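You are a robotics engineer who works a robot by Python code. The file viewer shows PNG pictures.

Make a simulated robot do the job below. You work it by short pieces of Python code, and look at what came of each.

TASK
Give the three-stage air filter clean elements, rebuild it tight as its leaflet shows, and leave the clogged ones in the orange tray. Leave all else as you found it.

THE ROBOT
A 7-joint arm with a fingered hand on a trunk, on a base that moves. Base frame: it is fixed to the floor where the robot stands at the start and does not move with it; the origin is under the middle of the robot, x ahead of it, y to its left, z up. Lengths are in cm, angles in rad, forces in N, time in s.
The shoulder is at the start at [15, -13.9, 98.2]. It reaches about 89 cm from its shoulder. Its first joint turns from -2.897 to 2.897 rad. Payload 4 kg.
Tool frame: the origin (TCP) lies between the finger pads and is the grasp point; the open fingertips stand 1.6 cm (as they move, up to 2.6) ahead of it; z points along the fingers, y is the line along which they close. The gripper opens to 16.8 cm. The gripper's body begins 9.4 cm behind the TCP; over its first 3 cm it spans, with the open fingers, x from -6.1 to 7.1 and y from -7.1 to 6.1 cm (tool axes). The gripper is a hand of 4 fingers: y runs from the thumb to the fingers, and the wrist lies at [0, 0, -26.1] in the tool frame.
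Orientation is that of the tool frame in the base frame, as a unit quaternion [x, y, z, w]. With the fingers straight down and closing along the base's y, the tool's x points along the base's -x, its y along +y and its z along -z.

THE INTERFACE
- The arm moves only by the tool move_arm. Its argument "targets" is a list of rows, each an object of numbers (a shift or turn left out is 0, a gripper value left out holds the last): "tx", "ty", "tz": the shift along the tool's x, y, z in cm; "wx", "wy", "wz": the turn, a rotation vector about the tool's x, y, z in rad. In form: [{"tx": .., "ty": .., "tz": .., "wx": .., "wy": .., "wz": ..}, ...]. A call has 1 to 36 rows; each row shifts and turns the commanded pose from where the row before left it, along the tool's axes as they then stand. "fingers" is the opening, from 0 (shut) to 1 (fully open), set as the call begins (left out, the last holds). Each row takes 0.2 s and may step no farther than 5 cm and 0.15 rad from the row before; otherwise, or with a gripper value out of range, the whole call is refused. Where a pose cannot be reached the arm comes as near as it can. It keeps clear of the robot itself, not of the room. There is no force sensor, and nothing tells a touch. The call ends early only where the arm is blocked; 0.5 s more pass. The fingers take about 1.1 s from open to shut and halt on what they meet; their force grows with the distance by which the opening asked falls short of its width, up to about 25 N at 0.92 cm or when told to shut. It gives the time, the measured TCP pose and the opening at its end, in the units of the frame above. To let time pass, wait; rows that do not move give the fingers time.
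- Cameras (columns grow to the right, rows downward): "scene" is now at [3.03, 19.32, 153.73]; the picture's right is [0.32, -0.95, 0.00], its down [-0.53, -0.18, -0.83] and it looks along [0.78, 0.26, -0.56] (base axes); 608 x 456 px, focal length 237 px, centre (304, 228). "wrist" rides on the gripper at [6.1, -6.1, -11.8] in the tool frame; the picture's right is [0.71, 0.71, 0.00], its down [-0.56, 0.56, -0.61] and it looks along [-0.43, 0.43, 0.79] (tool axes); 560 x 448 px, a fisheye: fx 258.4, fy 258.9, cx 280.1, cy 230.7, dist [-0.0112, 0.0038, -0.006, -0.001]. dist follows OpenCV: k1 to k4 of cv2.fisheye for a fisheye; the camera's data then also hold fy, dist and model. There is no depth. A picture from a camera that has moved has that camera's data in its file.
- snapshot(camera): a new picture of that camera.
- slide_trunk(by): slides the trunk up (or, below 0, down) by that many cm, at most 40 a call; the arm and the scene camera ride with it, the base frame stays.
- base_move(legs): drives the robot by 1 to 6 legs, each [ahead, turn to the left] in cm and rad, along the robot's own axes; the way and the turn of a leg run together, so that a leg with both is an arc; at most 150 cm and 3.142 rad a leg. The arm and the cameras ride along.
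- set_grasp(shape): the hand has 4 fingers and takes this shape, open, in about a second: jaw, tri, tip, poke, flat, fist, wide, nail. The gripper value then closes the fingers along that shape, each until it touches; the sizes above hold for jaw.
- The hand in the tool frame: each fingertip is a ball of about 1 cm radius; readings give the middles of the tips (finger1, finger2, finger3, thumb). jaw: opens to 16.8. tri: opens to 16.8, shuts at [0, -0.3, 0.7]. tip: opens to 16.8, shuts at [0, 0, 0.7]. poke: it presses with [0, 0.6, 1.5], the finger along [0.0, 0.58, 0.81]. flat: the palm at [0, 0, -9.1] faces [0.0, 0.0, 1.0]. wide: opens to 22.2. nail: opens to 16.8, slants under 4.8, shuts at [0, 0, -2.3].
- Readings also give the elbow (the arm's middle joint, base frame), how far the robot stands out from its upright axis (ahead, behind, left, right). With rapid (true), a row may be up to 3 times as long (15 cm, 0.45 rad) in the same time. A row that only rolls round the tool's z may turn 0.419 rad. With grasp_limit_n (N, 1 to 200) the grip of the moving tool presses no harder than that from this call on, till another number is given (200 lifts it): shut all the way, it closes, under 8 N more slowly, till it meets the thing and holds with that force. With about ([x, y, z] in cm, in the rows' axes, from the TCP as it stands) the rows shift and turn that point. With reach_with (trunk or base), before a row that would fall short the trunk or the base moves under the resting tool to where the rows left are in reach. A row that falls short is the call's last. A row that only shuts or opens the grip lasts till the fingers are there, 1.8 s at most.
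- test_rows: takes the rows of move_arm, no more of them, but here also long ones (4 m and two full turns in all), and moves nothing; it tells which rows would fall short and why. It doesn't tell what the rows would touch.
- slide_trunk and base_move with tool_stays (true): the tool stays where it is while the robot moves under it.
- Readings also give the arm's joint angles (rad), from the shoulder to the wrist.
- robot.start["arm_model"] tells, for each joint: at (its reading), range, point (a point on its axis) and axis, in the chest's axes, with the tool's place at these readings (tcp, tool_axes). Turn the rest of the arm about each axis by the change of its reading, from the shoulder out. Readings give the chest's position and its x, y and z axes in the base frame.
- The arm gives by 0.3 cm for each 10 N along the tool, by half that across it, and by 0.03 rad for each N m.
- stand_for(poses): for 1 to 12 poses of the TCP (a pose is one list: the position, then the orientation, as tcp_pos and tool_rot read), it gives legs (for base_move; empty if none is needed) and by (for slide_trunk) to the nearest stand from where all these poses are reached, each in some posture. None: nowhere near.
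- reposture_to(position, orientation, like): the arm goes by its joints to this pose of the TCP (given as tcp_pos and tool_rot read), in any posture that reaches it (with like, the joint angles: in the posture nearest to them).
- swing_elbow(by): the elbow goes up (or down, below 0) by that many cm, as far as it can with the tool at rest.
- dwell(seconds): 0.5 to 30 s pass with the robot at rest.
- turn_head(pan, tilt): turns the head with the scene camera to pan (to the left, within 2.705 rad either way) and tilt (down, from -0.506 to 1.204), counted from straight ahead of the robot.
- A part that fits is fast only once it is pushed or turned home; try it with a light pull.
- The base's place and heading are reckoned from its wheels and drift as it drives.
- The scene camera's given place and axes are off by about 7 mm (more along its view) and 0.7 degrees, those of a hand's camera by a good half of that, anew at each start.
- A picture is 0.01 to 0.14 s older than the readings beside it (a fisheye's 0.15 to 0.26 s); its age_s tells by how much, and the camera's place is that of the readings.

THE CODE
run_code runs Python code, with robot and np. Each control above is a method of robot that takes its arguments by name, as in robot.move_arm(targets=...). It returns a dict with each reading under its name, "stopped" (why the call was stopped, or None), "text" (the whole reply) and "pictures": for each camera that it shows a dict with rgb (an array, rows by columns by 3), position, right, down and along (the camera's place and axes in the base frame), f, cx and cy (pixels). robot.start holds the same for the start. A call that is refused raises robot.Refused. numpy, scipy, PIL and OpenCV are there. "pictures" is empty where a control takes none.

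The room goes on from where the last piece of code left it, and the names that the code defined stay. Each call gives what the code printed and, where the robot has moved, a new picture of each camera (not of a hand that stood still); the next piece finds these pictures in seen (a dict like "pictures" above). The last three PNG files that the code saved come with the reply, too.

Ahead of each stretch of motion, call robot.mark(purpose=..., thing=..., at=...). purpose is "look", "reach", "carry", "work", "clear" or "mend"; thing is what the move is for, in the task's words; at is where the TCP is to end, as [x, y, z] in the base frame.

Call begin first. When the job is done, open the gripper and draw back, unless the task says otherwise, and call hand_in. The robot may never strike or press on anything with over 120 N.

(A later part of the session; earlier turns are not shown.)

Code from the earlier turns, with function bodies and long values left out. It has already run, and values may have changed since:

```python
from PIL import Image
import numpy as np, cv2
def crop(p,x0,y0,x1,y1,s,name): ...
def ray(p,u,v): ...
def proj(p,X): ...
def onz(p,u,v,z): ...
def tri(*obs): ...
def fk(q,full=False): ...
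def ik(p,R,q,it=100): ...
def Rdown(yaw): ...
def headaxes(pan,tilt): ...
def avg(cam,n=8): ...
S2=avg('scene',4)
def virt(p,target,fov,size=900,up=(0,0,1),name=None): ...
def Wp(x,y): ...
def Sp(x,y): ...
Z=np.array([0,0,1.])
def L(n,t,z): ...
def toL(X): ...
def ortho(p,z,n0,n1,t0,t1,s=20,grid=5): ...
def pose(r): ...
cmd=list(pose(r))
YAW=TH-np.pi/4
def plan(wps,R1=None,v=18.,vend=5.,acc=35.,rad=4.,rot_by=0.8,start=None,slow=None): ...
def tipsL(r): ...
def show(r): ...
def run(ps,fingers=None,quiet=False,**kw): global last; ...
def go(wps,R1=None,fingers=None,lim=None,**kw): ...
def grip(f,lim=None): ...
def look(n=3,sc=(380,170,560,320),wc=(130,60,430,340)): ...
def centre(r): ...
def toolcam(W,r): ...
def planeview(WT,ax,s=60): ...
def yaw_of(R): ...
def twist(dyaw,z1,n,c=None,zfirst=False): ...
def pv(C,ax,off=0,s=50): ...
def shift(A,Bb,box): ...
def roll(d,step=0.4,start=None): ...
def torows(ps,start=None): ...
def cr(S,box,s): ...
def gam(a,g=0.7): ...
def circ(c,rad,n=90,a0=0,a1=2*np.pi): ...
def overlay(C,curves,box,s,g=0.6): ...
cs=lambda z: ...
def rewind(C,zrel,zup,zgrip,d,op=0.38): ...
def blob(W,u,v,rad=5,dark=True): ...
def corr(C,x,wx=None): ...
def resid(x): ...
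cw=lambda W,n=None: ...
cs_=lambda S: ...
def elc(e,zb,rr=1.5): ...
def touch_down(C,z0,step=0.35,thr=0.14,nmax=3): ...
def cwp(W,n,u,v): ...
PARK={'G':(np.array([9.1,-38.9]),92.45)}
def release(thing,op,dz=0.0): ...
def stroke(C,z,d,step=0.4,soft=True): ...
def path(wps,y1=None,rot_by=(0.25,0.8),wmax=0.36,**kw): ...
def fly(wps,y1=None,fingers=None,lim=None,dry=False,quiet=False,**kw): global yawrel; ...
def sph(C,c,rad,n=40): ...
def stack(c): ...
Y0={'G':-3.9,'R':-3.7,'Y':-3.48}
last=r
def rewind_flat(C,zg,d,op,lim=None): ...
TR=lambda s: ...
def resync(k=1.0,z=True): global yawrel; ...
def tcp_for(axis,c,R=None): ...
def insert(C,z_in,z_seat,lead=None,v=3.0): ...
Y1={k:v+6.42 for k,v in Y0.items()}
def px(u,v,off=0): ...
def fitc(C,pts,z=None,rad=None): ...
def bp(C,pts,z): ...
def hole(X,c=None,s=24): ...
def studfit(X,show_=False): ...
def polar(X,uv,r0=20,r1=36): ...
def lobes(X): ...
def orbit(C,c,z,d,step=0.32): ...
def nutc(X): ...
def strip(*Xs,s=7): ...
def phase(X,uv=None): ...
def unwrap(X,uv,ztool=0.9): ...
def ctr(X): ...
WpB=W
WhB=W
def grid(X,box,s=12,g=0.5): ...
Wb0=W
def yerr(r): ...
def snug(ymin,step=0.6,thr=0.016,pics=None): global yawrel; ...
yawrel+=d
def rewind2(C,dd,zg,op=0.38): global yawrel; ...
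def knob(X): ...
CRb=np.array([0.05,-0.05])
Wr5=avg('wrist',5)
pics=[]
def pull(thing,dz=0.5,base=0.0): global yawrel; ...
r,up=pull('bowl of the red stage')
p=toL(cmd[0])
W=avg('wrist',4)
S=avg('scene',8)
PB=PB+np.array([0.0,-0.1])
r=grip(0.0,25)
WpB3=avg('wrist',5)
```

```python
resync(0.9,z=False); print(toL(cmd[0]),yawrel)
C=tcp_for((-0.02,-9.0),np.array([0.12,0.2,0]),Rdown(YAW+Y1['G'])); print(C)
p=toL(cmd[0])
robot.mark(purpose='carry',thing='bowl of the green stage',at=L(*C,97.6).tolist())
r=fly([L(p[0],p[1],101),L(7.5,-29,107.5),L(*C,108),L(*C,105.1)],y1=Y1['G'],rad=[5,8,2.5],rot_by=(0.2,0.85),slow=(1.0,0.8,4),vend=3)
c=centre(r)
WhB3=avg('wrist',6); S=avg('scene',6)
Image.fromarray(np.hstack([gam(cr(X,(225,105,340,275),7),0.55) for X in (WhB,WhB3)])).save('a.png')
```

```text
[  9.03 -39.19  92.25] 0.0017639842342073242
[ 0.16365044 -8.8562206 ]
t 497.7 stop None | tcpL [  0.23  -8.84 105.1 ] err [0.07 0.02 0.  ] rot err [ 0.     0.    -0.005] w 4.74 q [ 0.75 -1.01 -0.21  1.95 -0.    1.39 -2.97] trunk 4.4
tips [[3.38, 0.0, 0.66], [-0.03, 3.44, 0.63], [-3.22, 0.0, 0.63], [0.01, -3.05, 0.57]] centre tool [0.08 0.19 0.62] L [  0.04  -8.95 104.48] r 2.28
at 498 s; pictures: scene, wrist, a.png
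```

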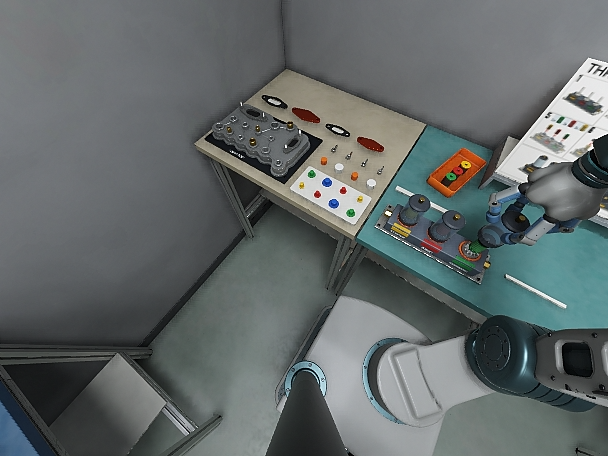

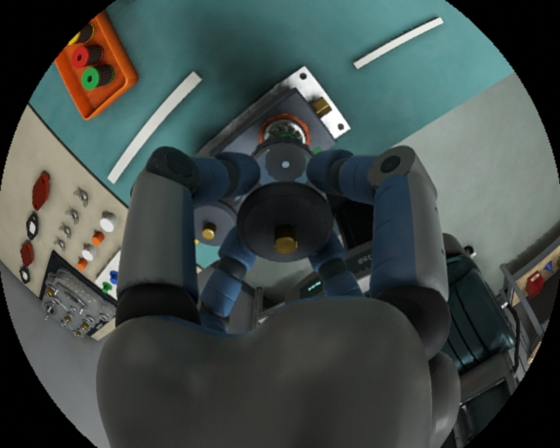

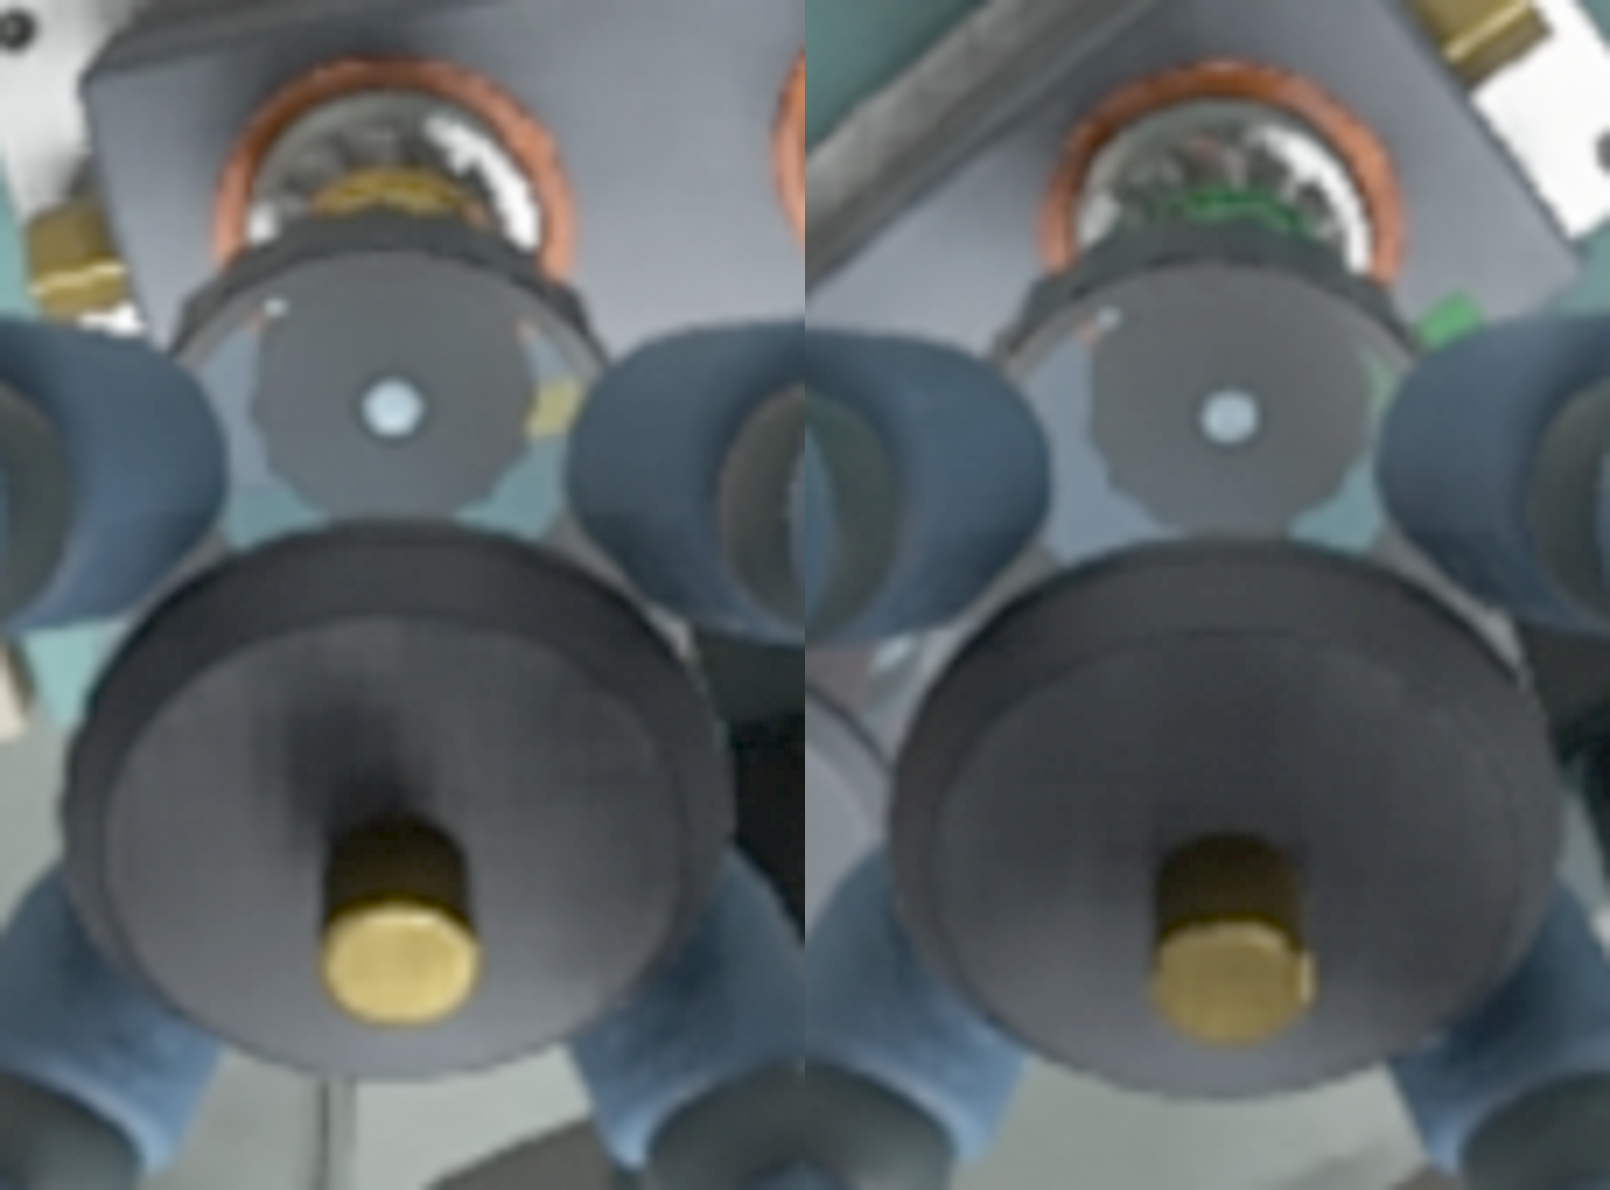

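```python
C=C+np.array([-0.155,-0.2])
r=fly([L(*C,104),L(*C,98.45)],v=7,vend=2.5,rad=0.5,slow=(0,1.2,2.5)); c=centre(r)
W=avg('wrist',5); S=avg('scene',6)
Image.fromarray(np.hstack([gam(cr(X,(235,115,330,175),9),0.5) for X in (Wb0,W)])).save('a.png')
Image.fromarray(gam(cr(S,(430,195,520,270),12),0.8)).save('b.png')
```

```text
t 499.6 stop None | tcpL [-0.02 -8.91 98.55] err [-0.03  0.15  0.1 ] rot err [ 0.001 -0.002 -0.005] w 4.77 q [ 0.78 -1.04 -0.16  2.14 -0.    1.16 -2.96] trunk 4.4
tips [[3.38, 0.0, 0.66], [-0.03, 3.44, 0.63], [-3.22, 0.0, 0.63], [0.01, -3.05, 0.57]] centre tool [0.08 0.19 0.62] L [-0.2  -9.01 97.93] r 2.28
at 500 s; pictures: scene, wrist, a.png, b.png
```

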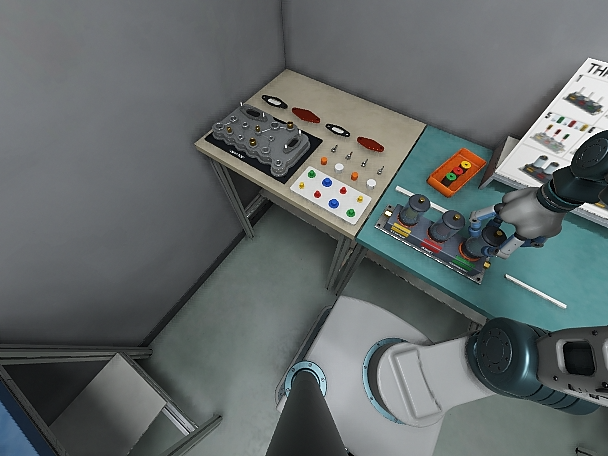

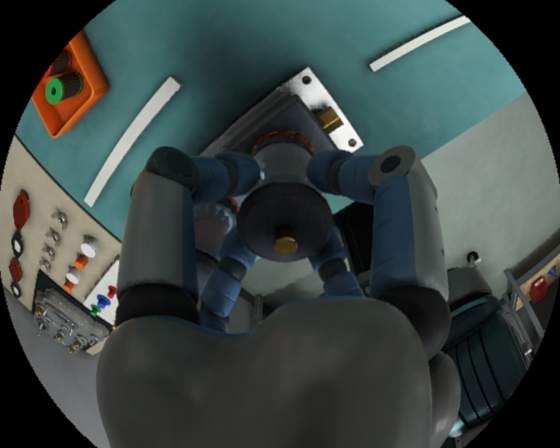

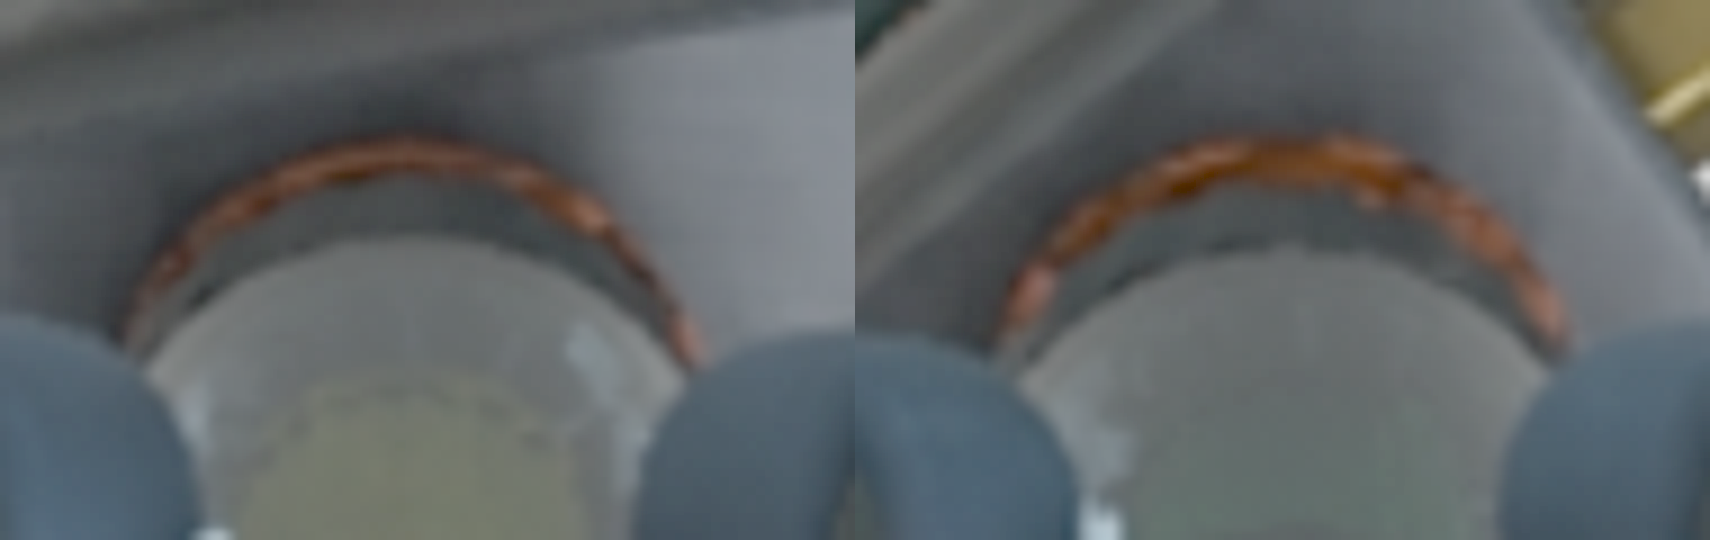

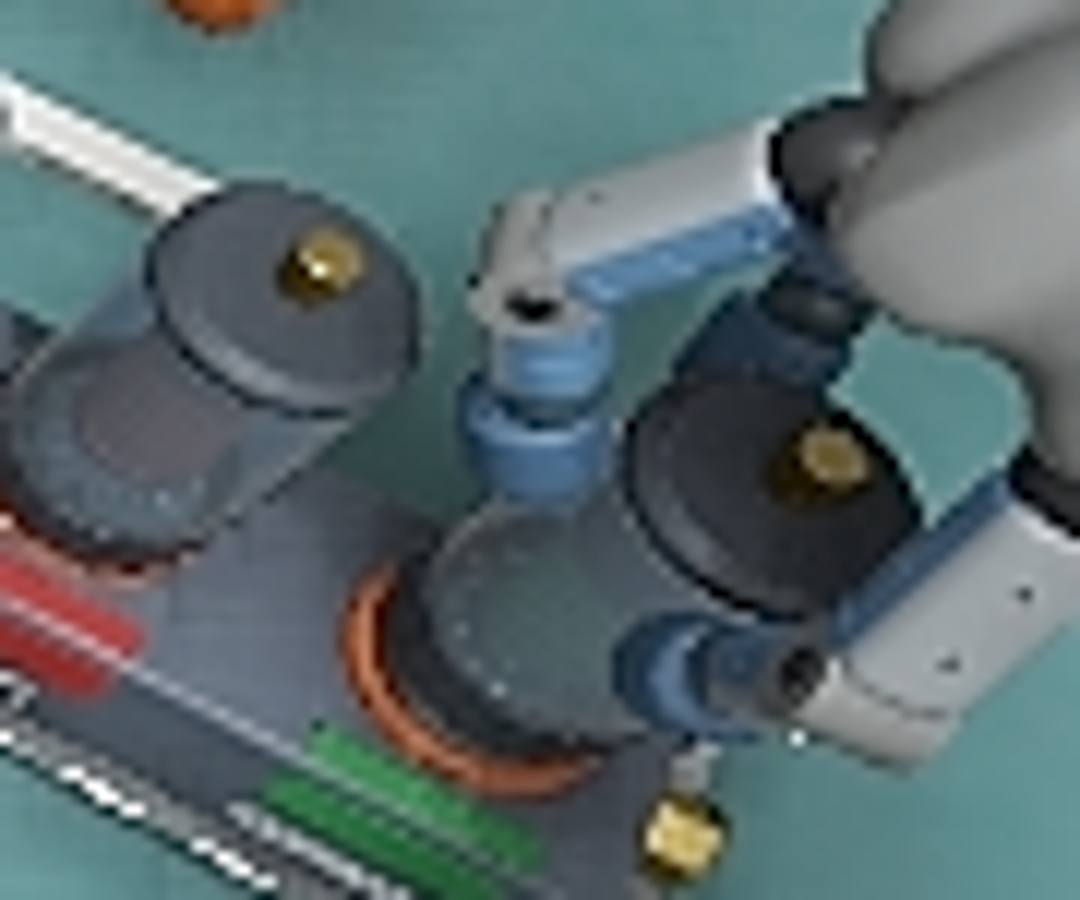

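```python
R_=cmd[1]
r=run([(L(*C,98.1),R_),(L(*C,97.75),R_),(L(*C,97.4),R_)]); c=centre(r)
Wg0=avg('wrist',5); S=avg('scene',6)
Image.fromarray(np.hstack([gam(cr(X,(235,115,330,175),9),0.5) for X in (Wb0,Wg0)])).save('a.png')
Image.fromarray(np.hstack([gam(cr(X,(450,210,515,270),12),0.8) for X in (S2,S)])).save('b.png')
```

```text
t 500.7 stop None | tcpL [ 0.14 -8.9  97.86] err [0.13 0.16 0.46] rot err [ 0.001 -0.002 -0.   ] w 4.78 q [ 0.78 -1.04 -0.15  2.16  0.    1.13 -2.97] trunk 4.4
tips [[3.38, 0.0, 0.66], [-0.05, 3.35, 0.58], [-3.22, 0.0, 0.63], [0.01, -3.05, 0.57]] centre tool [0.08 0.15 0.61] L [ 0.   -9.   97.25] r 2.25
at 501 s; pictures: scene, wrist, a.png, b.png
```

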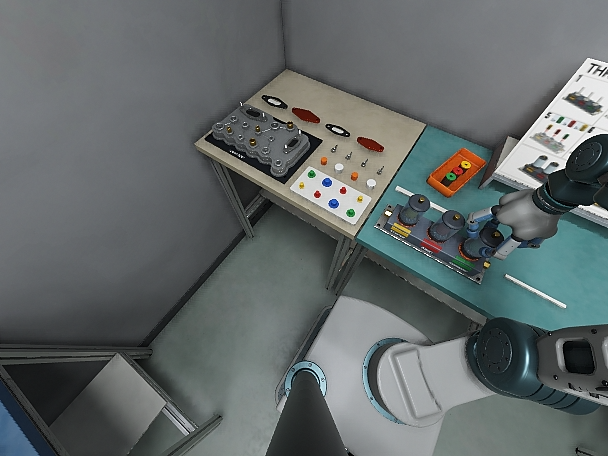

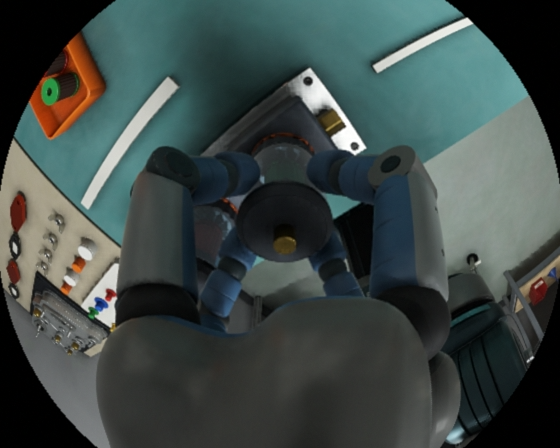

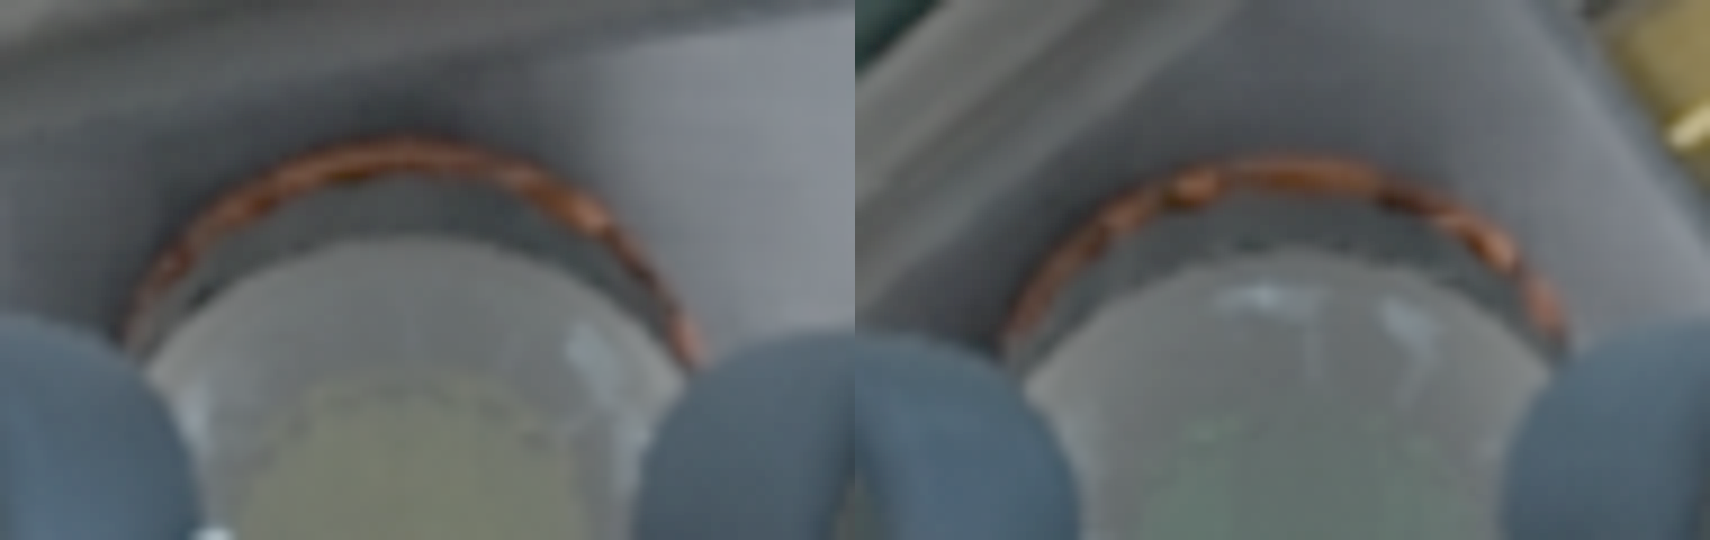

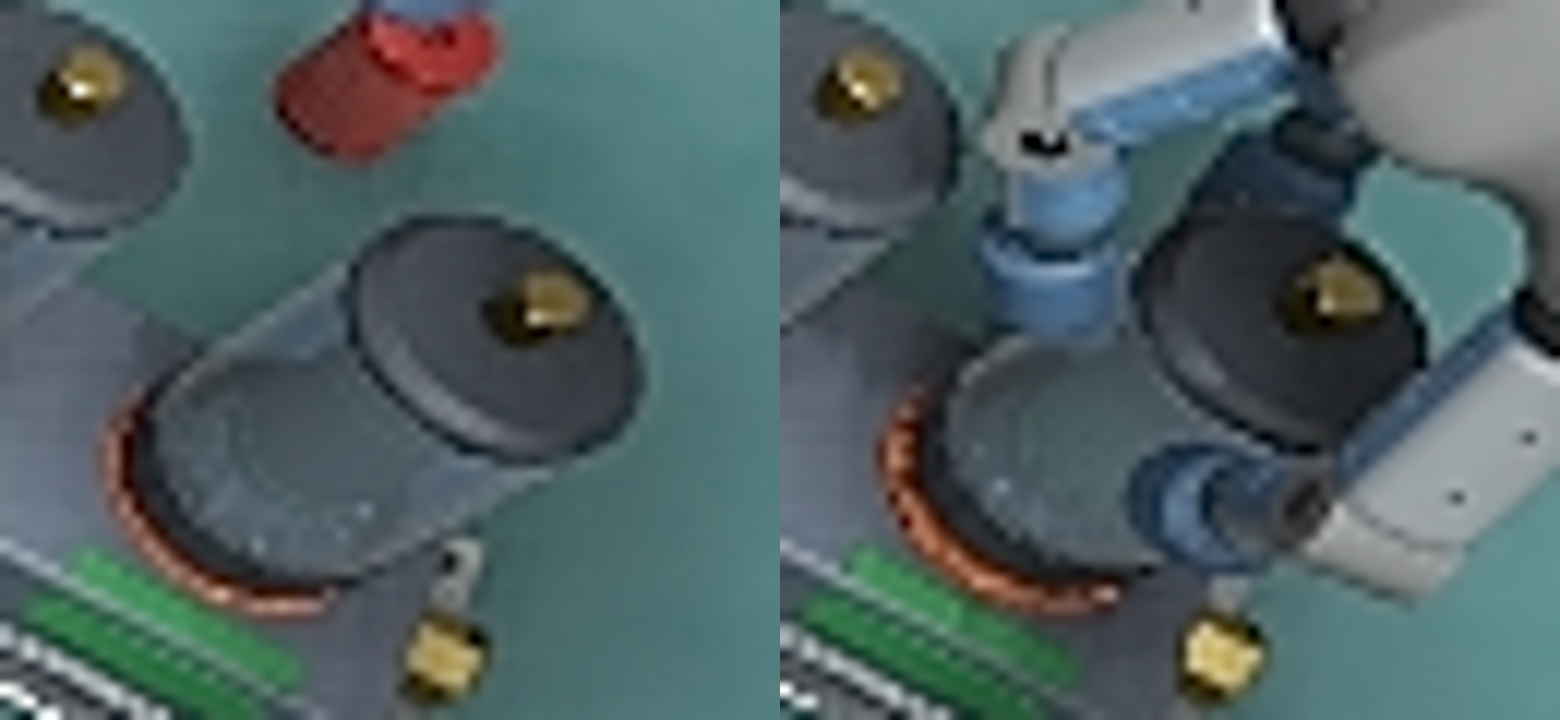

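```python
CGb=np.array([-0.05,-9.07]); d=Y0['G']-Y1['G']
robot.mark(purpose='work',thing='bowl of the green stage',at=L(*CGb,97.0).tolist())
ps=orbit(CGb,np.array([0.08,0.15,0]),97.5,d,step=0.37)
t=robot.test_rows(targets=torows(ps))['text']; assert t.startswith('every'),t
r=run(ps,rapid=True); yawrel+=d; c=centre(r)
Wg1_=avg('wrist',4)
r=rewind2(CGb,-d,97.2); c=centre(r)
Wg2_=avg('wrist',4)
r=stroke(CGb,97.05,d); yawrel+=d; c=centre(r)
Wg3_=avg('wrist',4)
Image.fromarray(np.hstack([gam(cr(X,(225,115,340,275),5),0.5) for X in (Wg1_,Wg2_,Wg3_)])).save('a.png')
```

```text
t 504.8 stop None | tcpL [ 0.09 -8.89 97.55] err [-0.01  0.1   0.05] rot err [ 0.002  0.001 -0.005] w 4.78 q [-0.1   0.38 -0.33  2.33 -0.    1.14  2.87] trunk 4.4
tips [[3.38, 0.0, 0.66], [-0.05, 3.35, 0.58], [-3.22, 0.0, 0.63], [0.01, -3.05, 0.57]] centre tool [0.08 0.15 0.61] L [-0.06 -8.98 96.94] r 2.25
t 510.5 stop None | tcpL [-0.09 -8.96 97.19] err [-0.04  0.11 -0.01] rot err [-0.003 -0.002  0.002] w 5.04 q [ 0.76 -1.03 -0.16  2.19  0.01  1.11 -2.98] trunk 4.4
tips [[3.29, 0.02, 0.72], [0.02, 3.27, 0.74], [-3.38, 0.02, 0.61], [0.0, -3.28, 0.66]] centre tool [-0.05 -0.    0.68] L [-0.09 -8.92 96.51] r 2.31
t 514.6 stop None | tcpL [-0.03 -8.94 96.9 ] err [ 0.02  0.13 -0.15] rot err [ 0.003 -0.001 -0.005] w 5.04 q [-0.12  0.42 -0.32  2.34 -0.01  1.12  2.86] trunk 4.4
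tips [[3.27, 0.08, 0.59], [0.08, 3.18, 0.62], [-3.32, 0.05, 0.64], [0.0, -3.28, 0.66]] centre tool [-0.03 -0.05  0.63] L [ 0.02 -8.92 96.27] r 2.26
at 515 s; pictures: scene, wrist, a.png
```

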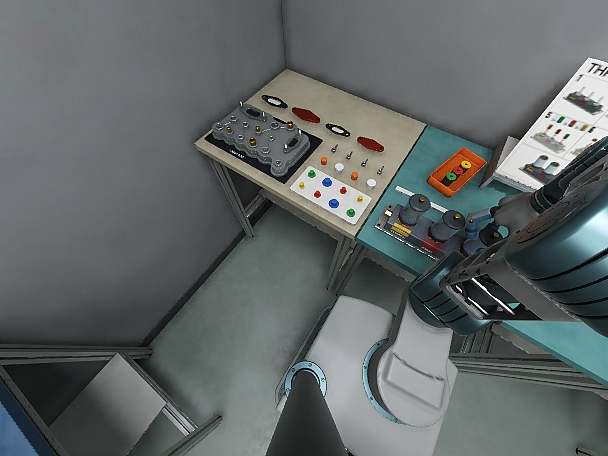

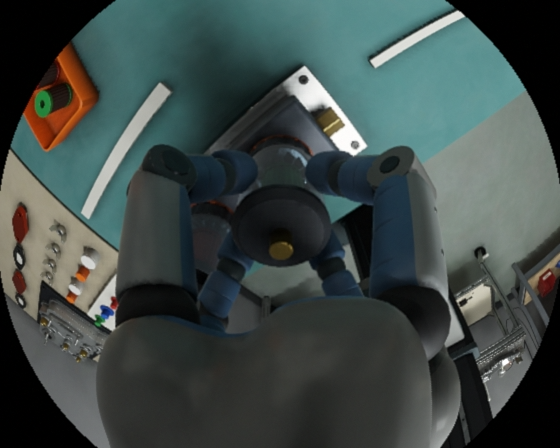

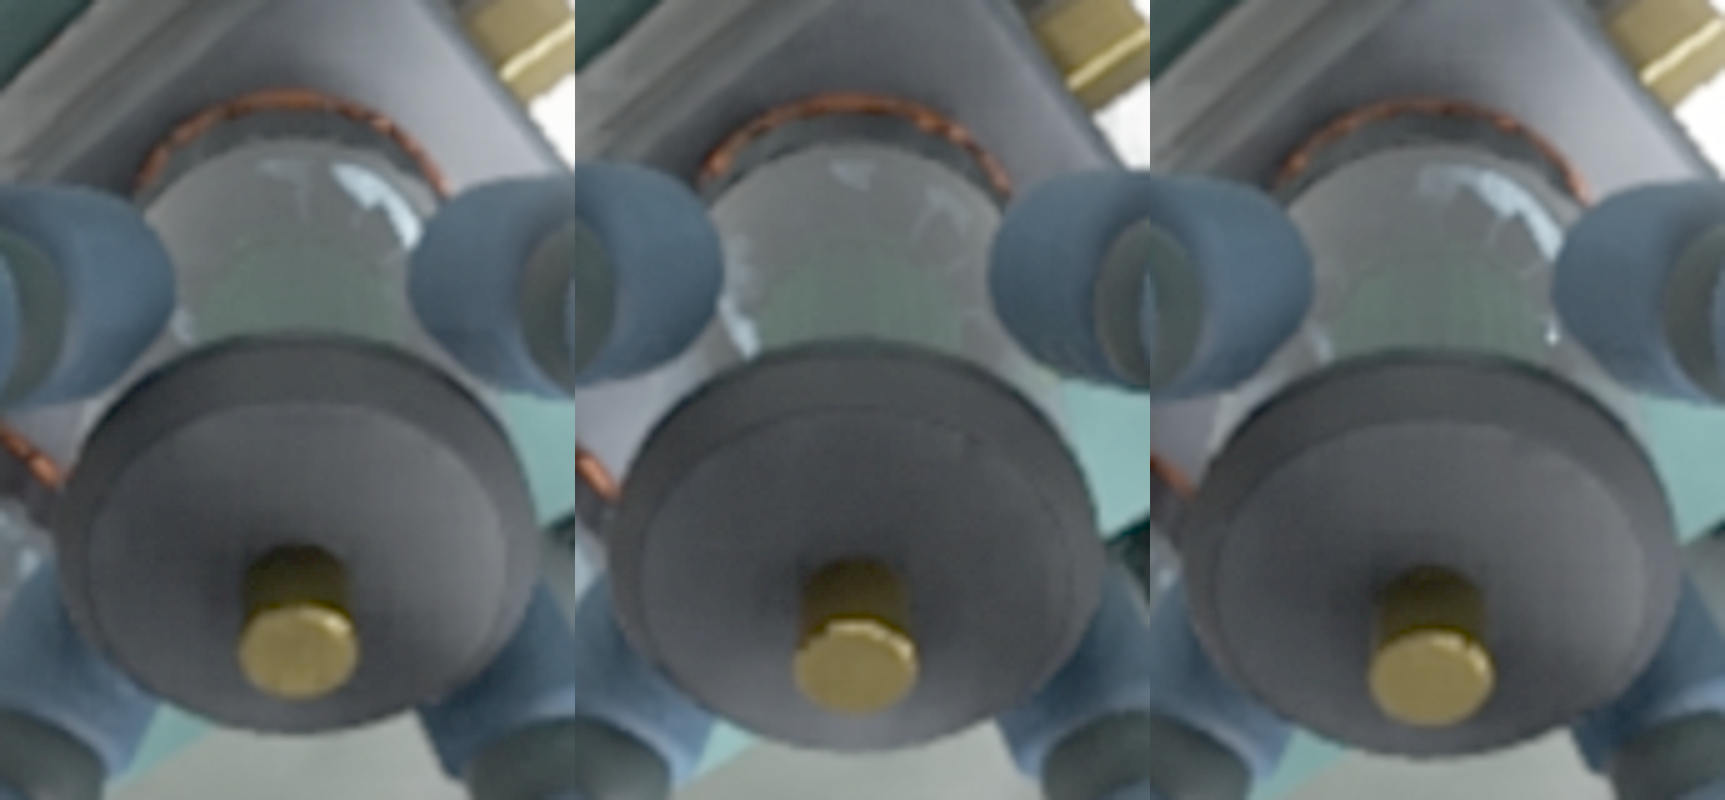

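```python
robot.mark(purpose='work',thing='bowl of the green stage',at=L(*CGb,96.9).tolist())
r=rewind2(CGb,1.7-yawrel,96.95); c=centre(r)
Wg4_=avg('wrist',4); pics=[]
r,ok=snug(Y0['G'],step=0.79,thr=0.03,pics=pics); c=centre(r)
if ok: r,up=pull('bowl of the green stage')
Image.fromarray(np.vstack([gam(cr(X,(240,125,325,160),10),0.5) for X in ([Wg4_]+pics)[-3:]])).save('a.png')
```

```text
t 520.6 stop None | tcpL [ 0.14 -9.   96.86] err [ 0.19  0.07 -0.09] rot err [-0.001 -0.002 -0.   ] w 4.73 q [ 0.7  -0.93 -0.18  2.22  0.    1.1  -2.22] trunk 4.4
tips [[3.36, -0.04, 0.76], [0.0, 3.46, 0.57], [-3.29, 0.0, 0.67], [0.04, -3.2, 0.71]] centre tool [0.04 0.13 0.68] L [ 0.02 -8.95 96.18] r 2.33
t 521.7 stop None | tcpL [ 0.03 -9.15 96.79] err [ 0.08 -0.08 -0.16] rot err [0.004 0.001 0.052] w 4.73 q [ 0.61 -0.8  -0.22  2.26 -0.01  1.1  -1.52] trunk 4.4
resists 0.052
tips [[3.36, -0.04, 0.76], [0.0, 3.34, 0.67], [-3.21, 0.02, 0.72], [0.04, -3.2, 0.71]] centre tool [0.08 0.07 0.72] L [-0.05 -9.1  96.08] r 2.28
t 522.4 stop None | tcpL [ 0.03 -9.15 96.84] err [ 0.08 -0.08 -0.61] rot err [0.002 0.004 0.035] w 4.73 q [ 0.61 -0.81 -0.22  2.26 -0.01  1.11 -1.55] trunk 4.4
rose 0.05
at 522 s; pictures: scene, wrist, a.png
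```

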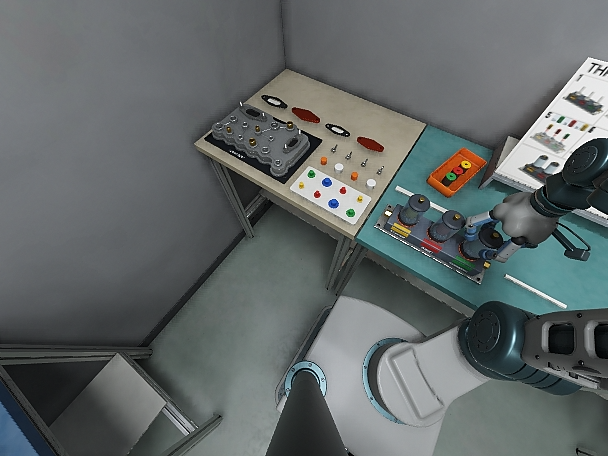

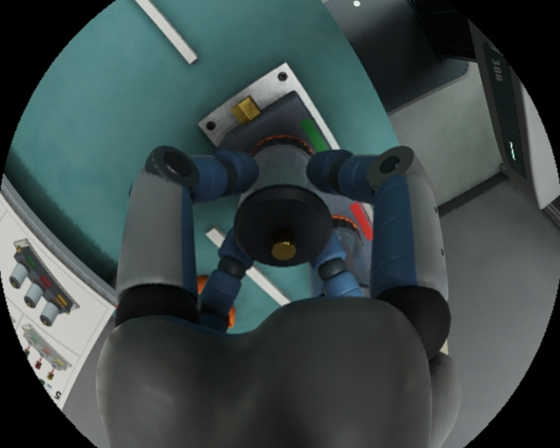

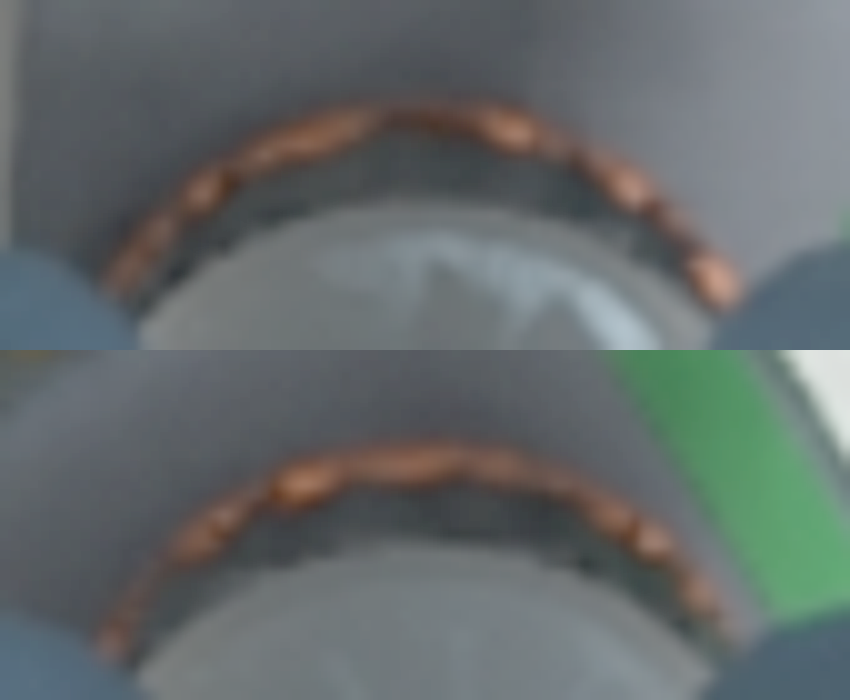

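```python
p=toL(cmd[0]); END=L(-4,-24,114)
robot.mark(purpose='clear',thing='bowl of the green stage',at=END.tolist())
R_=cmd[1]
run([(L(p[0],p[1],97.2),R_),(L(p[0],p[1],97.5),R_),(L(p[0],p[1],98.6),R_),(L(p[0],p[1],100.6),R_),(L(p[0],p[1],103.2),R_)],0.38,quiet=True)
r=fly([L(p[0],p[1],108),END],y1=0.0,rad=4,fingers=1.0,vend=6)
S=avg('scene',12); W=avg('wrist',5); S_end=S
Image.fromarray(np.vstack([gam(cr(X,(370,175,520,290),7),0.8) for X in (S2,S)])).save('a.png')
Image.fromarray(np.hstack([gam(cr(X,(190,50,608,330),2),0.8) for X in (S2,S)])).save('b.png')
```

```text
t 525.7 stop None | tcpL [ -4.11 -23.82 114.02] err [-0.11  0.18  0.02] rot err [ 0.002 -0.001  0.002] w 16.82 q [ 0.82 -0.51 -0.31  1.73  0.02  1.72 -1.09] trunk 4.4
at 526 s; pictures: scene, wrist, a.png, b.png
```

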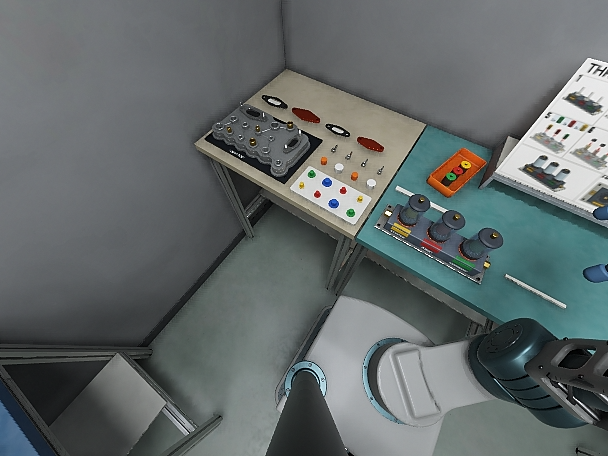

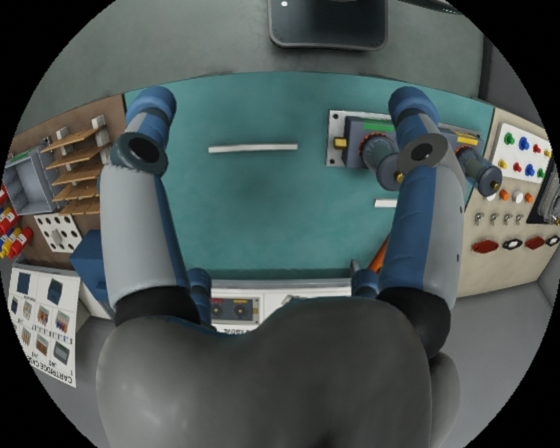

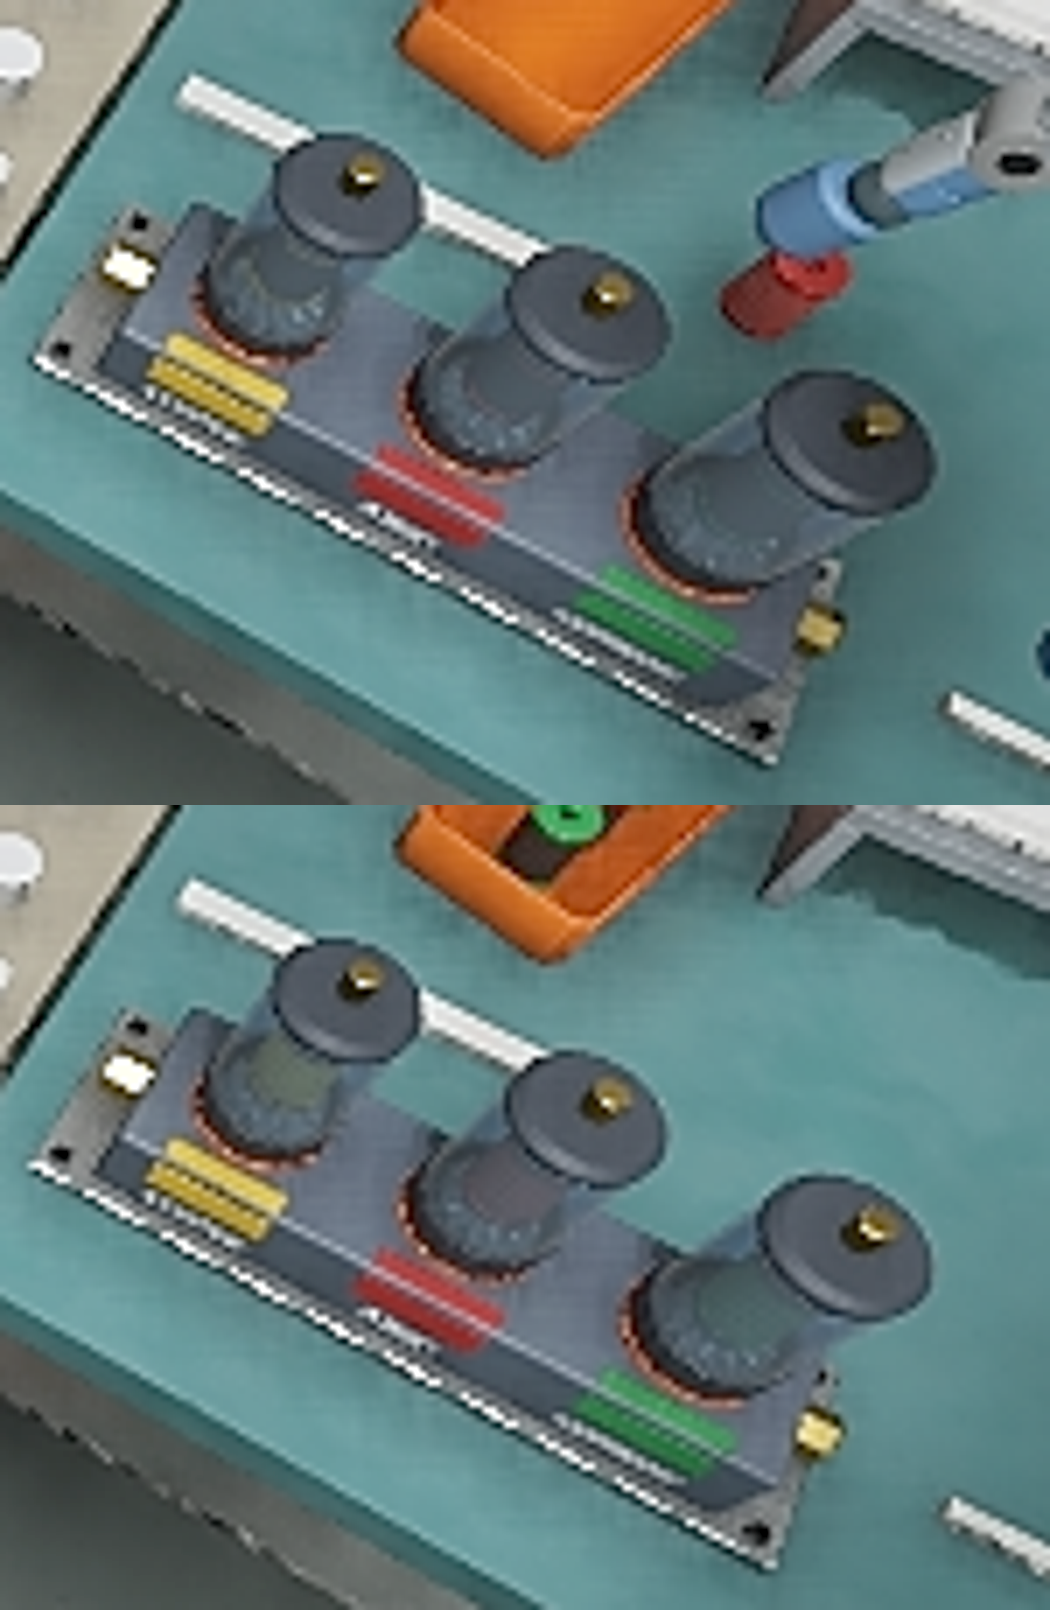

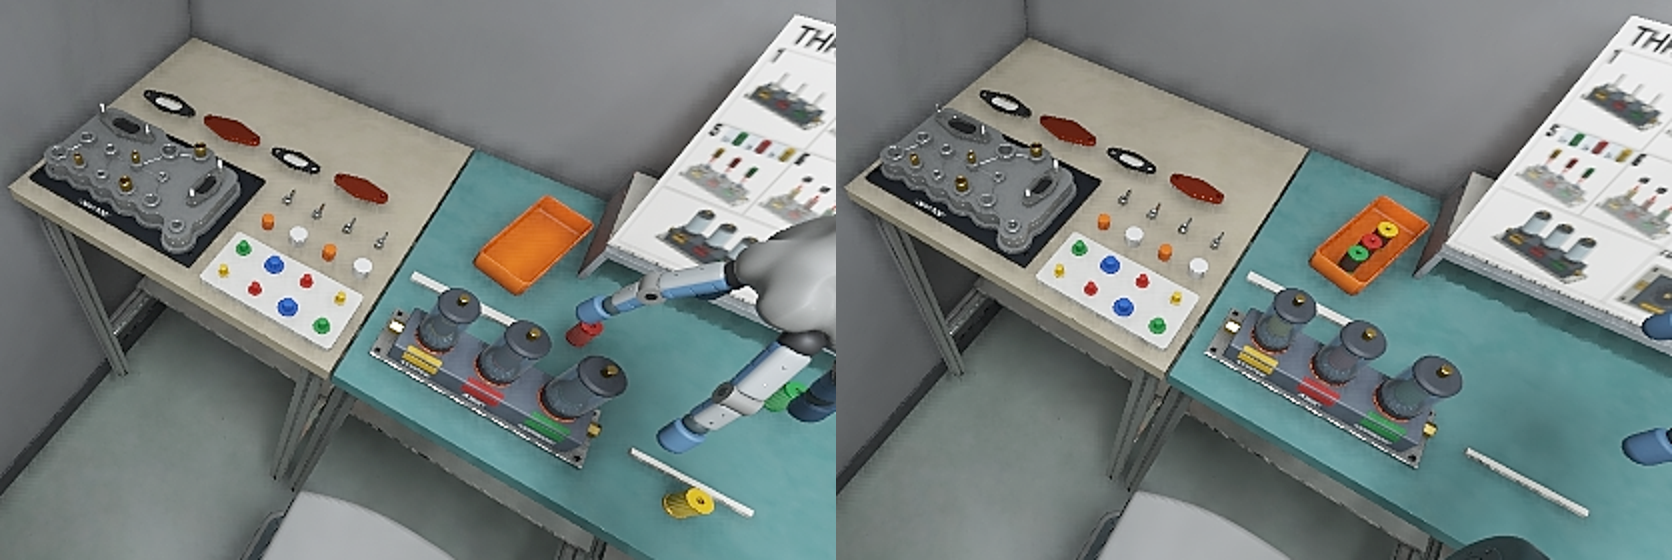

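Request:
hand_in()

```text
Handed in.
```

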